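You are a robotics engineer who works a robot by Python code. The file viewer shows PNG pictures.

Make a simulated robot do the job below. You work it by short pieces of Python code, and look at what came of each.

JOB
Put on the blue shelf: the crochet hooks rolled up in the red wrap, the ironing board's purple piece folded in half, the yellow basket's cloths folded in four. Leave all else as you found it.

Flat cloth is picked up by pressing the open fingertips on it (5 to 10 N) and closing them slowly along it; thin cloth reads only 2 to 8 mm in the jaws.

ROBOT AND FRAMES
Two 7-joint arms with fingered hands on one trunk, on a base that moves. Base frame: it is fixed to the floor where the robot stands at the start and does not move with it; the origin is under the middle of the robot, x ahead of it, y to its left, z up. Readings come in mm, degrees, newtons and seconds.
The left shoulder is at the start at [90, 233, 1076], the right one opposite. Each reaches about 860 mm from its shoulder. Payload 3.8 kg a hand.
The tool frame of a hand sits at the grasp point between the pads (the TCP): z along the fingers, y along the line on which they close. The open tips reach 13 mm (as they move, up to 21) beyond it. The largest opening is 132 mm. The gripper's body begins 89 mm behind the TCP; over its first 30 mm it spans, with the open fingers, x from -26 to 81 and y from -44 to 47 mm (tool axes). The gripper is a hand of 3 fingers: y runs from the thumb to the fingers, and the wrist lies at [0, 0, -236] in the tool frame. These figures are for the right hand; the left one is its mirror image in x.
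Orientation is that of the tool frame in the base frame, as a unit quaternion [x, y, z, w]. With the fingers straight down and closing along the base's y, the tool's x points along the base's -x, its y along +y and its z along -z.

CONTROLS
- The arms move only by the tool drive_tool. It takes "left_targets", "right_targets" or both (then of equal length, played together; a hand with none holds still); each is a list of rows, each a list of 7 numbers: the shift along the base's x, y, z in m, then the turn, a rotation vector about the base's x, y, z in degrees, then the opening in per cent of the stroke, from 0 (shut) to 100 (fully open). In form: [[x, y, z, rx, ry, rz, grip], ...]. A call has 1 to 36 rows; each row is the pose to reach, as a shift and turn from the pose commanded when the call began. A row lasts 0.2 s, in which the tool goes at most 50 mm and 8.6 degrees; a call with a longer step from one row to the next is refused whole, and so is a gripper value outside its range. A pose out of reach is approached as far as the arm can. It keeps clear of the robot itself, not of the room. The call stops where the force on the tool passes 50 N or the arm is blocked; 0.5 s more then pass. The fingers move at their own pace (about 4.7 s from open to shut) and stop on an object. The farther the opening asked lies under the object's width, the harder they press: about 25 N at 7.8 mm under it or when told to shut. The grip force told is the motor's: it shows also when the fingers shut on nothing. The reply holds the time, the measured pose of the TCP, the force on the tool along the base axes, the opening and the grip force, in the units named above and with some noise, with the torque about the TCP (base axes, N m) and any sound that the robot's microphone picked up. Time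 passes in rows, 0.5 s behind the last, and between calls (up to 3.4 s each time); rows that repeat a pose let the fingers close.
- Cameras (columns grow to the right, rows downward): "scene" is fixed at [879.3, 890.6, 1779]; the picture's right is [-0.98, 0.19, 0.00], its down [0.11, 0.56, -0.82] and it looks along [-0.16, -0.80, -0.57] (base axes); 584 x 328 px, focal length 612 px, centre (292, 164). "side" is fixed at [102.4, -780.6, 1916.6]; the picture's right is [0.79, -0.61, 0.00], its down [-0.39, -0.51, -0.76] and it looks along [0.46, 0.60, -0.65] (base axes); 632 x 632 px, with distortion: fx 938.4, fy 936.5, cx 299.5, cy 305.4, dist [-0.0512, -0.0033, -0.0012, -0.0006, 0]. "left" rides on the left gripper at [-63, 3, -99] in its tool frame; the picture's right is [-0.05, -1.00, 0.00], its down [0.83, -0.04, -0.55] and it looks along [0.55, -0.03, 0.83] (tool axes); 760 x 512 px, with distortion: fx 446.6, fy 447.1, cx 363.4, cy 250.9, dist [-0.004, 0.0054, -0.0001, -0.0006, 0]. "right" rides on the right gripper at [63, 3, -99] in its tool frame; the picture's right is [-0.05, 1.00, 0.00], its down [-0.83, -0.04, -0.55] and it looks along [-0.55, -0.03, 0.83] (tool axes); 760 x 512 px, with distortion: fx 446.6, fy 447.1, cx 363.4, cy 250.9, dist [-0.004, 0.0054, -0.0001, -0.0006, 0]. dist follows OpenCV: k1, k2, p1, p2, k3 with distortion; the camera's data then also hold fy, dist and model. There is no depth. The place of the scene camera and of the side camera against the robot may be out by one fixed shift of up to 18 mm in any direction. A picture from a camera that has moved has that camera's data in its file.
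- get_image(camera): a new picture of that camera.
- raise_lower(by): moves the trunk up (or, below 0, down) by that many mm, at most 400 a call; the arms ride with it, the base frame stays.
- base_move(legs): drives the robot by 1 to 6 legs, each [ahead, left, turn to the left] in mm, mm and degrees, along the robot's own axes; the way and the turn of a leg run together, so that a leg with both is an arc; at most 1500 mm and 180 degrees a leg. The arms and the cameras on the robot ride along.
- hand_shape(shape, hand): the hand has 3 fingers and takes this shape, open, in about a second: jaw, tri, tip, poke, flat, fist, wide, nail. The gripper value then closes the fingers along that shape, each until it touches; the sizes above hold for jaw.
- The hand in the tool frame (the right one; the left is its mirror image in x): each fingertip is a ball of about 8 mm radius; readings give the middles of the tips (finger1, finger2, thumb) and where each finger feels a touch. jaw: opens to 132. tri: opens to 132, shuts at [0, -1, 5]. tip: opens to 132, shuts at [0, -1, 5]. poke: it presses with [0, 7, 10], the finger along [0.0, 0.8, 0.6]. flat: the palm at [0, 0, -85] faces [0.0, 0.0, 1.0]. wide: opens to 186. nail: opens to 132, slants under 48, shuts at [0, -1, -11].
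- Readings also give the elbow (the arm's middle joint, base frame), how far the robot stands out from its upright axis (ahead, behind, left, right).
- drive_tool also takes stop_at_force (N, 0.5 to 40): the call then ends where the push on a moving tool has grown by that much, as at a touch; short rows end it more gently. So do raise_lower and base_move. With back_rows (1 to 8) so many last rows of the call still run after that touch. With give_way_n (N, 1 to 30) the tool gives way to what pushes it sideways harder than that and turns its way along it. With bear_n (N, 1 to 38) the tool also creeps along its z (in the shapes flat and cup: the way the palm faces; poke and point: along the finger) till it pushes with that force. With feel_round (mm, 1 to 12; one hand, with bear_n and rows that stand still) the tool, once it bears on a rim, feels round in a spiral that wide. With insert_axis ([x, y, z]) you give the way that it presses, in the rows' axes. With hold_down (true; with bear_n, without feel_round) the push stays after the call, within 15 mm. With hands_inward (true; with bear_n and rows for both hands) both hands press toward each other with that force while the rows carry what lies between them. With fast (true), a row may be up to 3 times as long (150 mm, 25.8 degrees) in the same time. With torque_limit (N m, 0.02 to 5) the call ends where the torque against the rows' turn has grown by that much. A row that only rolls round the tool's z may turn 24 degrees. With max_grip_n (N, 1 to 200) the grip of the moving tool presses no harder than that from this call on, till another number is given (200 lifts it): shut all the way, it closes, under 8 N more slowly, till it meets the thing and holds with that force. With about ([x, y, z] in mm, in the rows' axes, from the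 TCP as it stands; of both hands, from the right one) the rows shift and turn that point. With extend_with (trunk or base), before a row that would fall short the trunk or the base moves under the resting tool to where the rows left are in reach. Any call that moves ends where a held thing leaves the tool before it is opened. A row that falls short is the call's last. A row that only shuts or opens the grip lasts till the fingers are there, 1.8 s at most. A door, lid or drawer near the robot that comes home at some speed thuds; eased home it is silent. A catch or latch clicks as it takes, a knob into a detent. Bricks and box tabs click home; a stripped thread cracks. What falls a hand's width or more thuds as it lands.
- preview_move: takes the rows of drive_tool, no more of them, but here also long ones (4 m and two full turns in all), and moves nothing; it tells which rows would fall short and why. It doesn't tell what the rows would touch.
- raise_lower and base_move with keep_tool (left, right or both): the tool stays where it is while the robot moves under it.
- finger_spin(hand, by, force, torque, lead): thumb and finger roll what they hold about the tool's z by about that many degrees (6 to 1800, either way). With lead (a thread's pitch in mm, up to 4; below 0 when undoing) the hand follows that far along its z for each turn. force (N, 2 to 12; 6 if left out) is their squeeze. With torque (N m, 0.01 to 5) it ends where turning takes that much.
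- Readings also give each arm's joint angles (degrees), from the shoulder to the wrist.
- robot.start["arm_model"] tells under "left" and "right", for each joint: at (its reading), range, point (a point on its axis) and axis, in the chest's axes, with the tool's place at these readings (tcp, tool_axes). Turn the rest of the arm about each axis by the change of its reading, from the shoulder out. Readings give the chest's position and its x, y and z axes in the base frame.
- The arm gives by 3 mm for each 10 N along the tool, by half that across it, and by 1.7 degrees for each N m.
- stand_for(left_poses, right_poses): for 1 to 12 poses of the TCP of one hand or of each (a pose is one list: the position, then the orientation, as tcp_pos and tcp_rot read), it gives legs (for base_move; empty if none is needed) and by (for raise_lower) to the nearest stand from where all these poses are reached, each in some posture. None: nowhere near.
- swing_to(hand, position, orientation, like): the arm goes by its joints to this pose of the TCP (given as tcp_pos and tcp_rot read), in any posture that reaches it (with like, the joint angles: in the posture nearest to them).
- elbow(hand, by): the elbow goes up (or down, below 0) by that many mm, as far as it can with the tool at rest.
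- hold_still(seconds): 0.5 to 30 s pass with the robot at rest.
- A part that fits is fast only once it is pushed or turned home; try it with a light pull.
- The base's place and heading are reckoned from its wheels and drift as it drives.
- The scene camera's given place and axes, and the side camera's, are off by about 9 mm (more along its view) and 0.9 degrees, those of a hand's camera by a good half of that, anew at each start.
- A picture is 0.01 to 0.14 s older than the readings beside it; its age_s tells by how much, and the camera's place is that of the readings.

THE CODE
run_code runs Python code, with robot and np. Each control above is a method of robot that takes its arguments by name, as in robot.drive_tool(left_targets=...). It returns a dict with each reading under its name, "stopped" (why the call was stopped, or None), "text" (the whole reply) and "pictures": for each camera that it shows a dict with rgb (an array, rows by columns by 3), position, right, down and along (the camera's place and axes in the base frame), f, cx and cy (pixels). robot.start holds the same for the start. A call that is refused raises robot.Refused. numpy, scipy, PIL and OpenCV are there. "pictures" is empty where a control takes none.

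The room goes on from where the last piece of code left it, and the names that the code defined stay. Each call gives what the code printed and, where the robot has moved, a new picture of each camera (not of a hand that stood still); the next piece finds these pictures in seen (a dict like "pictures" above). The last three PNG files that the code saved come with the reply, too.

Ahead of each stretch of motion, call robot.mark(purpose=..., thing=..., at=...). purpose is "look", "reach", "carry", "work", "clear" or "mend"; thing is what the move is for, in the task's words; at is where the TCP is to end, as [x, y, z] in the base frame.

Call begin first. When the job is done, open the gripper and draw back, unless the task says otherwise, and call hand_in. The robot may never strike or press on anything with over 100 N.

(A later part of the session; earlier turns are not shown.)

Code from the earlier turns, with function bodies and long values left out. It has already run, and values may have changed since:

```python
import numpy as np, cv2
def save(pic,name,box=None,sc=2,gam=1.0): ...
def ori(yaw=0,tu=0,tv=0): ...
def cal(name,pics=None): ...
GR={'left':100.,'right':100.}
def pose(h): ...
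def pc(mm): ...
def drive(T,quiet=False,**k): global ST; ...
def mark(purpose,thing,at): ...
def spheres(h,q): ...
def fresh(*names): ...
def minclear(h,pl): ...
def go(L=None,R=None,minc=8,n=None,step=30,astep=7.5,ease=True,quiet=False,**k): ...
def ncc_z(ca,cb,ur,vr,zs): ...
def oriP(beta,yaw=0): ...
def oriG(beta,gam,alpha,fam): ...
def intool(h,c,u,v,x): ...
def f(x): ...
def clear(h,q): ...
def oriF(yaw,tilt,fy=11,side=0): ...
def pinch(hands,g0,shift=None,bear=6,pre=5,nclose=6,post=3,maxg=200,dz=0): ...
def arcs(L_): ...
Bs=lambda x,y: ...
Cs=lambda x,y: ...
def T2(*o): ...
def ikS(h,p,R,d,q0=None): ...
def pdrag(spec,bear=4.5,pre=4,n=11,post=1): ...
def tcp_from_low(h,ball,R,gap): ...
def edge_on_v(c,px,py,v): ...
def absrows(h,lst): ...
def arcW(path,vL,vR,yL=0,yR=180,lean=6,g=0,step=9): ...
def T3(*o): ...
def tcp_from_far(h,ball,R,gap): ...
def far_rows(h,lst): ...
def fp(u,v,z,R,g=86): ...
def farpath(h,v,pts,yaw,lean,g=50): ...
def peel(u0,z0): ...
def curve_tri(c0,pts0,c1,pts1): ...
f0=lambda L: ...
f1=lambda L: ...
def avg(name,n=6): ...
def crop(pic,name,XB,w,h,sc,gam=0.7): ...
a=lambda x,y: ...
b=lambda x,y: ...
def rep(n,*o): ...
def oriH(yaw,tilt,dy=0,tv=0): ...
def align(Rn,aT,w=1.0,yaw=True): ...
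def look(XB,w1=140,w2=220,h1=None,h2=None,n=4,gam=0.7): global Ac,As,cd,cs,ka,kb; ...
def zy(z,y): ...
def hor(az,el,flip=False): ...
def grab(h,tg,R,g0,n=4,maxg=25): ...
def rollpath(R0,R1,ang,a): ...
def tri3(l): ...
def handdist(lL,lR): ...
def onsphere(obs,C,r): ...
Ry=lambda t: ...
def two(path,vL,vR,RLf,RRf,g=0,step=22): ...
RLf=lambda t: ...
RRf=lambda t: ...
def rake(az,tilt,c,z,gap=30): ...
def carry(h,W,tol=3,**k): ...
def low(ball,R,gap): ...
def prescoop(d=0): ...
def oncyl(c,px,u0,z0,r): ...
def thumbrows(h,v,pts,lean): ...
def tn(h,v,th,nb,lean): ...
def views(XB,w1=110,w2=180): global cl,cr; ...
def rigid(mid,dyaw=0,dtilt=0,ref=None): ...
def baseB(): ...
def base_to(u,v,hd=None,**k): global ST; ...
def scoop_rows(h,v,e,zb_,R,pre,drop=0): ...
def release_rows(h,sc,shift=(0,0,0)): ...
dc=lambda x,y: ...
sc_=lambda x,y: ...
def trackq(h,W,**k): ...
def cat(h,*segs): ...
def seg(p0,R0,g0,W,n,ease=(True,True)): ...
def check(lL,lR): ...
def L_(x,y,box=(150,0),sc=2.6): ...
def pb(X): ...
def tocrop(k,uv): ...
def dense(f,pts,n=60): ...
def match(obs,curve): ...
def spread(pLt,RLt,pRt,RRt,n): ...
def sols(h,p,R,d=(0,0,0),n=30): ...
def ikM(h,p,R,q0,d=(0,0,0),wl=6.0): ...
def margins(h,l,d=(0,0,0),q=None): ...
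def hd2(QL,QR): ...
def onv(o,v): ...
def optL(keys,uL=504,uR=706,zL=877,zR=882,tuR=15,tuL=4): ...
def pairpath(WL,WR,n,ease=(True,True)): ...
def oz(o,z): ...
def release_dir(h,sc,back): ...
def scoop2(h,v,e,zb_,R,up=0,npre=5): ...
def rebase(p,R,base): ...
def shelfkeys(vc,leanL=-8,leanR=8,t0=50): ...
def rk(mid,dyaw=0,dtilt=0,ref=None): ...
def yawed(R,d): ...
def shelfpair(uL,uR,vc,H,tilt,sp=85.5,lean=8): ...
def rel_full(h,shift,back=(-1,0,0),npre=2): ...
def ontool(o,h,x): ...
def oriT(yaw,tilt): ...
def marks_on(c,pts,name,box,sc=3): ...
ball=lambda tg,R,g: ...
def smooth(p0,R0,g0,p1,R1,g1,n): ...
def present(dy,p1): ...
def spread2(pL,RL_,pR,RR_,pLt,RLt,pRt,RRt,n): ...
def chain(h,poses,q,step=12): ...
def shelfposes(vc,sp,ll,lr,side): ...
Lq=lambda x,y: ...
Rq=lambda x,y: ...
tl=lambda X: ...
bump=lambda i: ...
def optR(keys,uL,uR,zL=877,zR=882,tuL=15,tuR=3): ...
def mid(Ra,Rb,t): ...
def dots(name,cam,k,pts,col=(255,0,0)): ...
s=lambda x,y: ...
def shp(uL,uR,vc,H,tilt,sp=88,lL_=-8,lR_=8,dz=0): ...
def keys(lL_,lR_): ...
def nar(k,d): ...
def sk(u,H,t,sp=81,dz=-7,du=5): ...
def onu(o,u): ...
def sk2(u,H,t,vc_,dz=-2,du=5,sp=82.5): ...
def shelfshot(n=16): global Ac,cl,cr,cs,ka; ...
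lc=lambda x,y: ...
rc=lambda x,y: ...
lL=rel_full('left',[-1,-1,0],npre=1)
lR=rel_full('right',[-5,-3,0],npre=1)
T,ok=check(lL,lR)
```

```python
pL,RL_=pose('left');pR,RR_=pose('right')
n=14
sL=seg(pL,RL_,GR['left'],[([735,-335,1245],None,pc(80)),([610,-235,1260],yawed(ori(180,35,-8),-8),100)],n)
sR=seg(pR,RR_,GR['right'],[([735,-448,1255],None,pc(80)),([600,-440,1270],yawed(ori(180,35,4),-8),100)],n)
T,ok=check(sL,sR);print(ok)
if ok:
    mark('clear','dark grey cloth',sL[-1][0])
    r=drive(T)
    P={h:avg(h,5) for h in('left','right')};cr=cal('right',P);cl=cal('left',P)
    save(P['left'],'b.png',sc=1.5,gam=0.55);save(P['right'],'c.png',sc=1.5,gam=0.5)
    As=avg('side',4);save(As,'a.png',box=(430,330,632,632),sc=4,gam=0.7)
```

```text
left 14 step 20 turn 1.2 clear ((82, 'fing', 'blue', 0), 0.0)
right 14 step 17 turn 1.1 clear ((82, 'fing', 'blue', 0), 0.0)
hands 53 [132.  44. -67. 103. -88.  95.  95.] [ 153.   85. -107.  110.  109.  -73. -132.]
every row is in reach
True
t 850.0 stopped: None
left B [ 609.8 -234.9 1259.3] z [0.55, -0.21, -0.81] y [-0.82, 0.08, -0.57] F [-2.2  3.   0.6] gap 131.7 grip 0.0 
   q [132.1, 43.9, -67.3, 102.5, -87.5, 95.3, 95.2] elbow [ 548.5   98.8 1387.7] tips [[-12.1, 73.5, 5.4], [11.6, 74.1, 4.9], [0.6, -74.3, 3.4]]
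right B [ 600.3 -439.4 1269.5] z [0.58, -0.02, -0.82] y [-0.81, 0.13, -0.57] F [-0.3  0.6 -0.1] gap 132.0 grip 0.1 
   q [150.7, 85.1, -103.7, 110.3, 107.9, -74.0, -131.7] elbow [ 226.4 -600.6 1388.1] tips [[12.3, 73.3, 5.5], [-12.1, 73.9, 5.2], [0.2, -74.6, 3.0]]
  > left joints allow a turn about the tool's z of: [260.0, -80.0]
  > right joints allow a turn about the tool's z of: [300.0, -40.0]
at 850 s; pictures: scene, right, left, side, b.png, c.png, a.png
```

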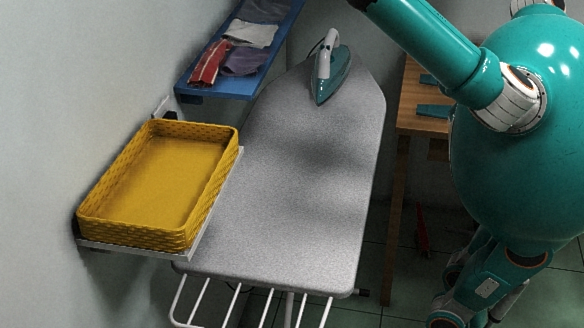

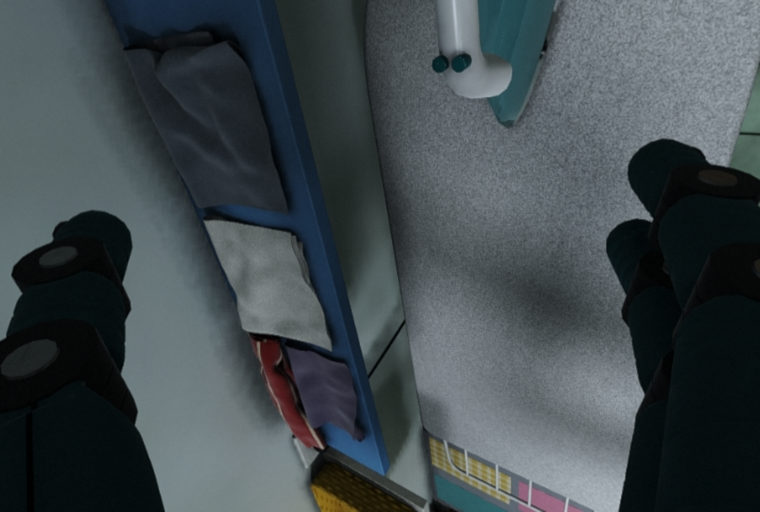

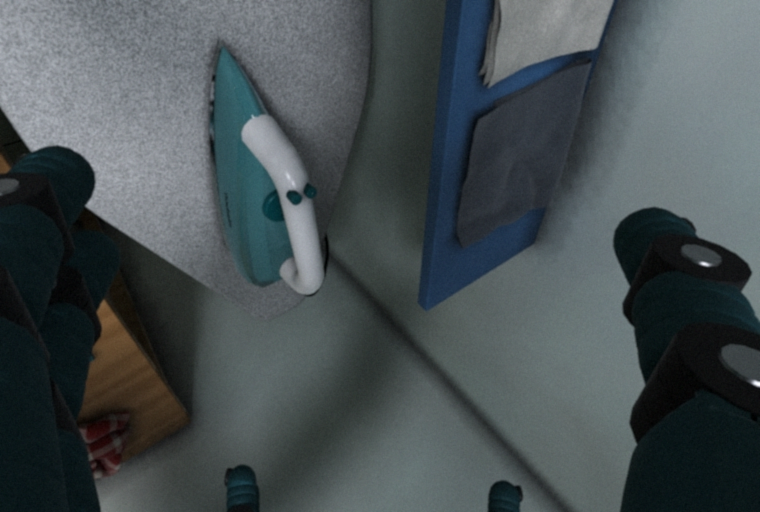

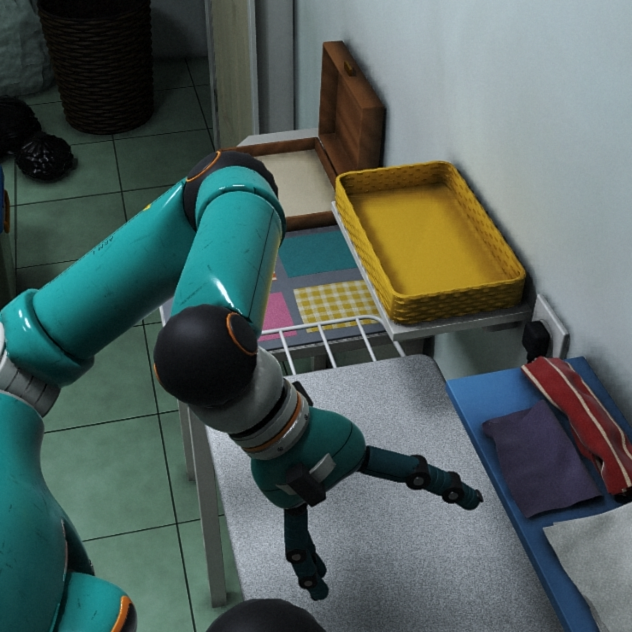

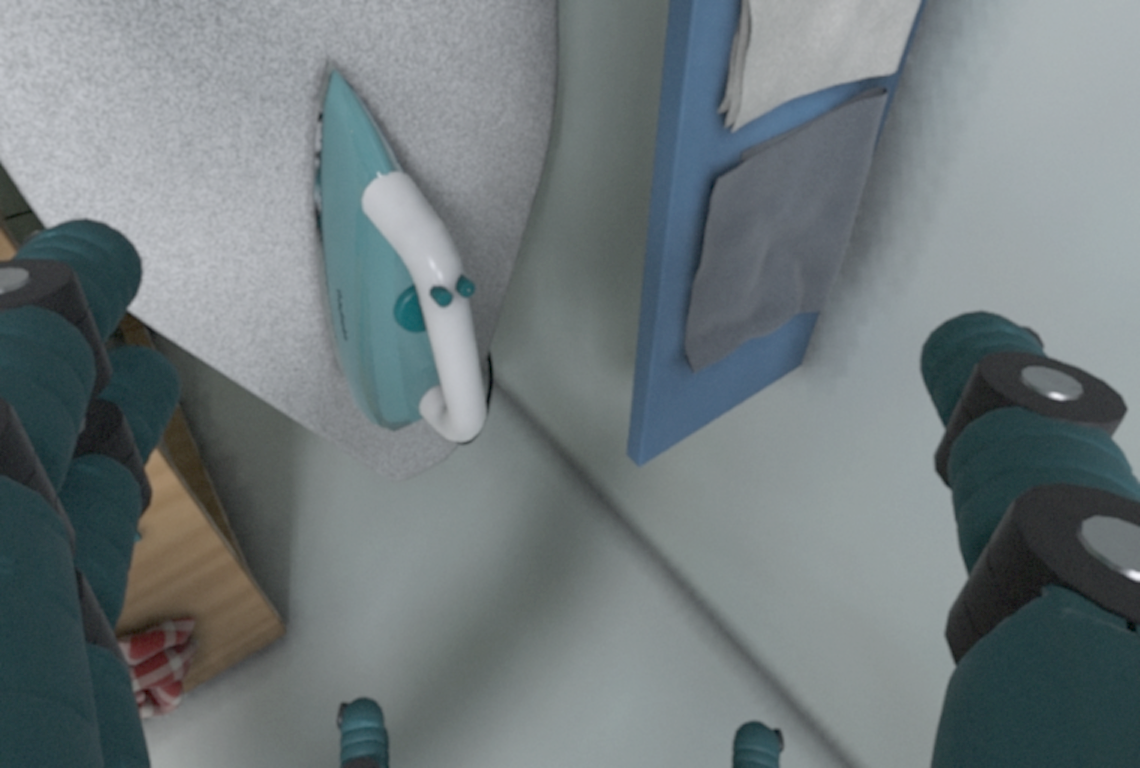

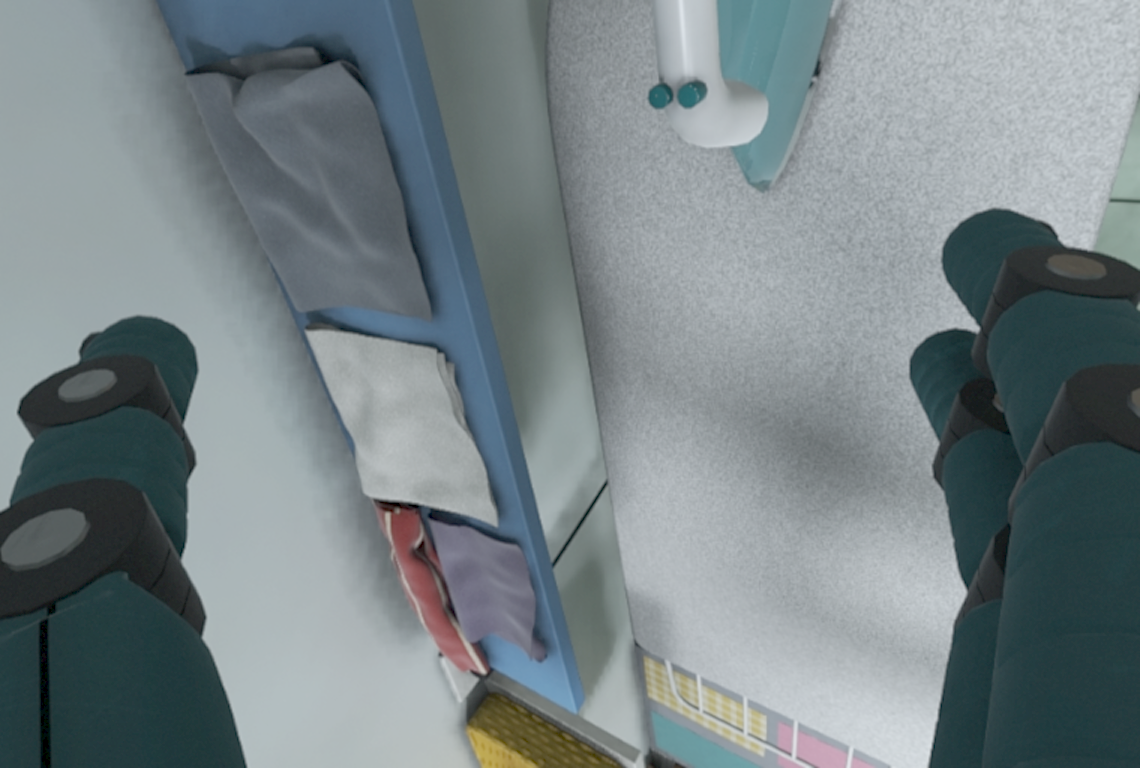

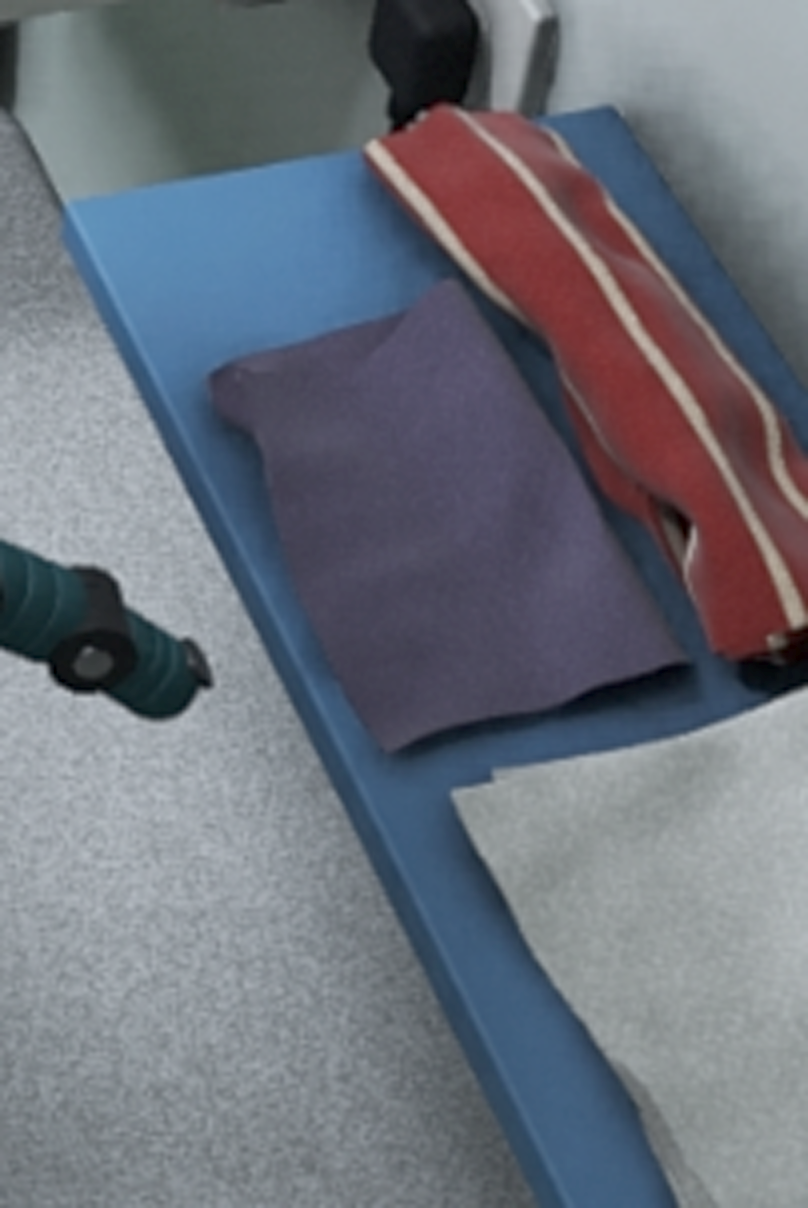

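```python
S=robot.start['pictures'];Ac=avg('scene',10);As=avg('side',6)
cs=cal('scene',{'scene':Ac});cd=cal('side',{'side':As})
save(np.concatenate([S['scene']['rgb'],Ac['rgb']],0),'a.png',sc=2,gam=0.7)
save(np.concatenate([S['side']['rgb'],As['rgb']],1),'b.png',sc=1.3,gam=0.7)
save(Ac,'c.png',box=(165,0,315,110),sc=8,gam=0.65)
```

```text
at 850 s; pictures: a.png, b.png, c.png
```

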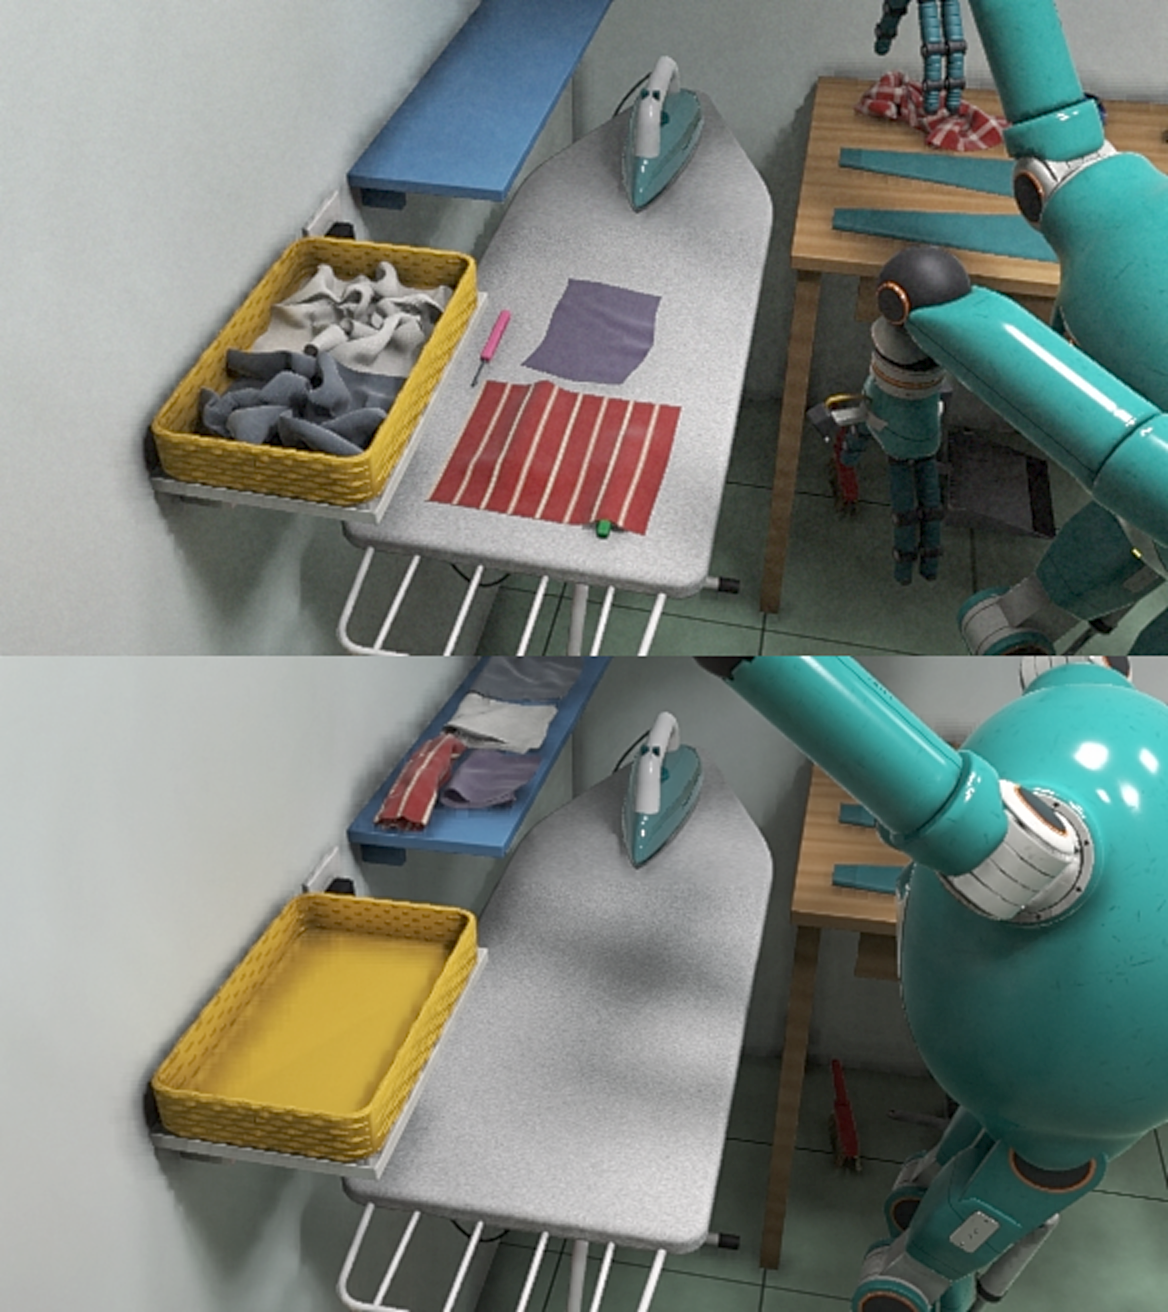

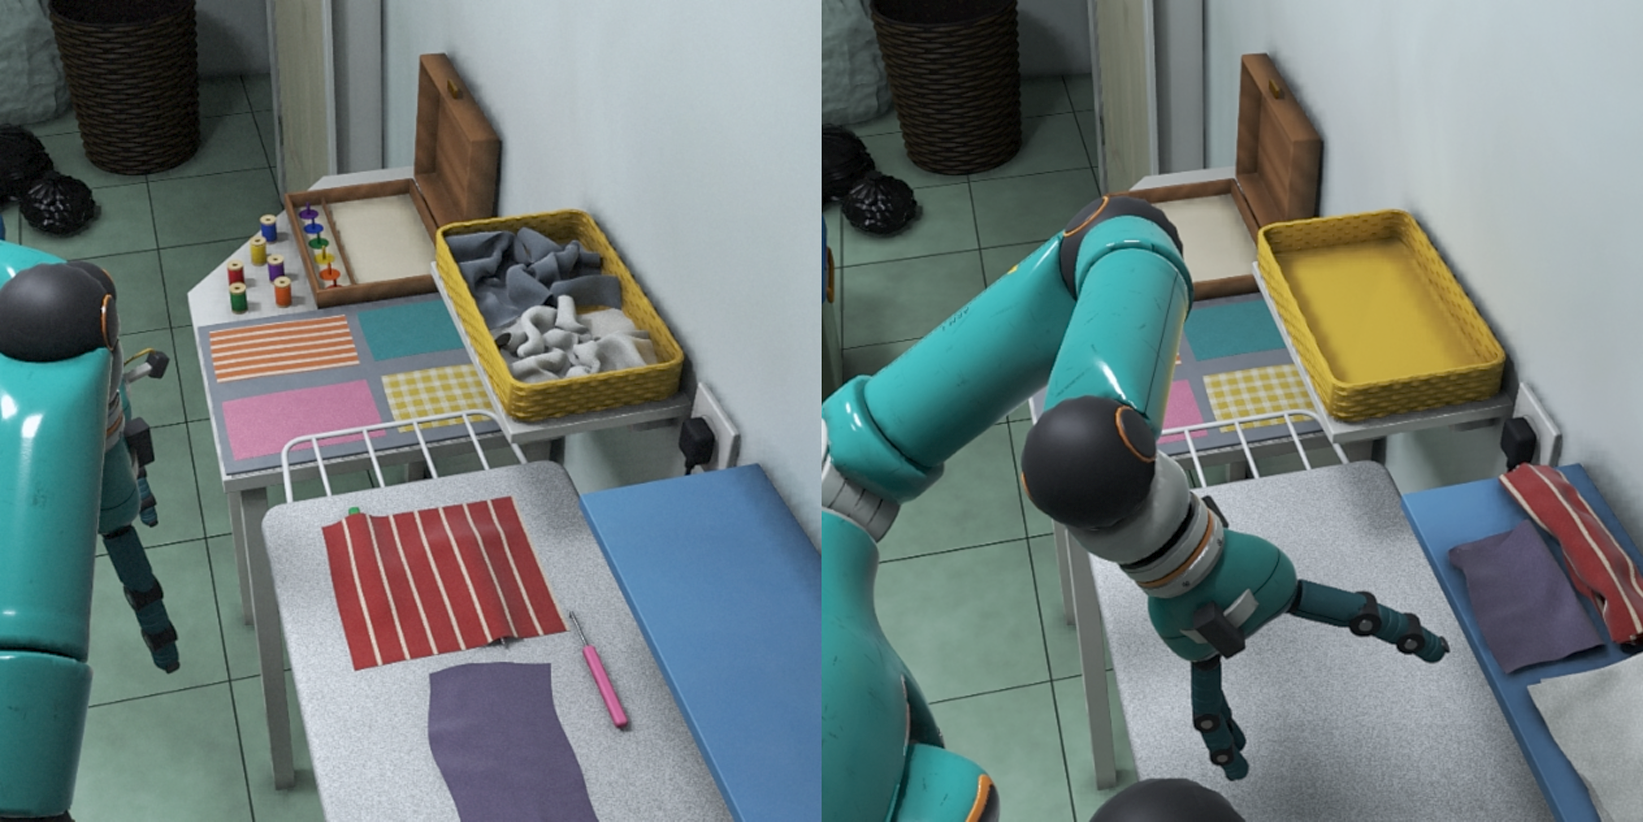

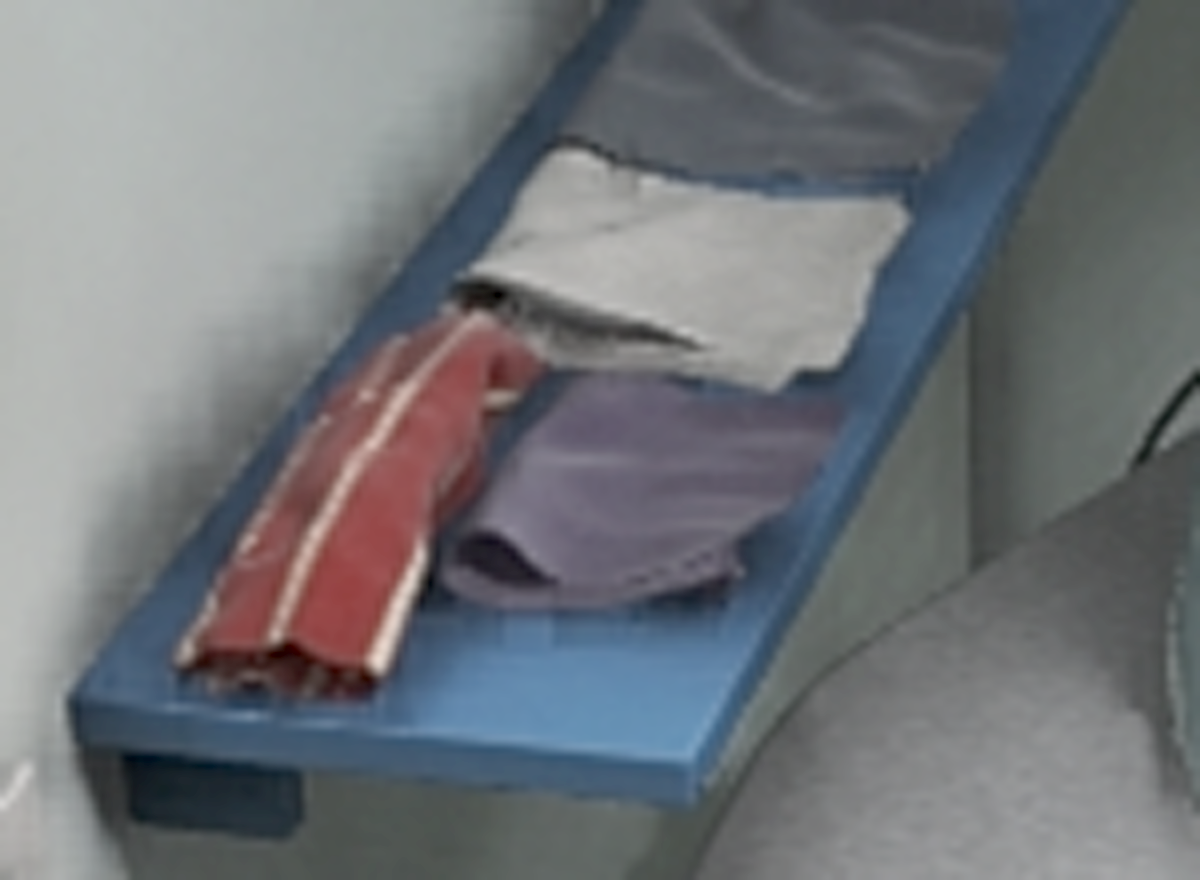

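Request:
hand_in()

```text
Handed in.
```

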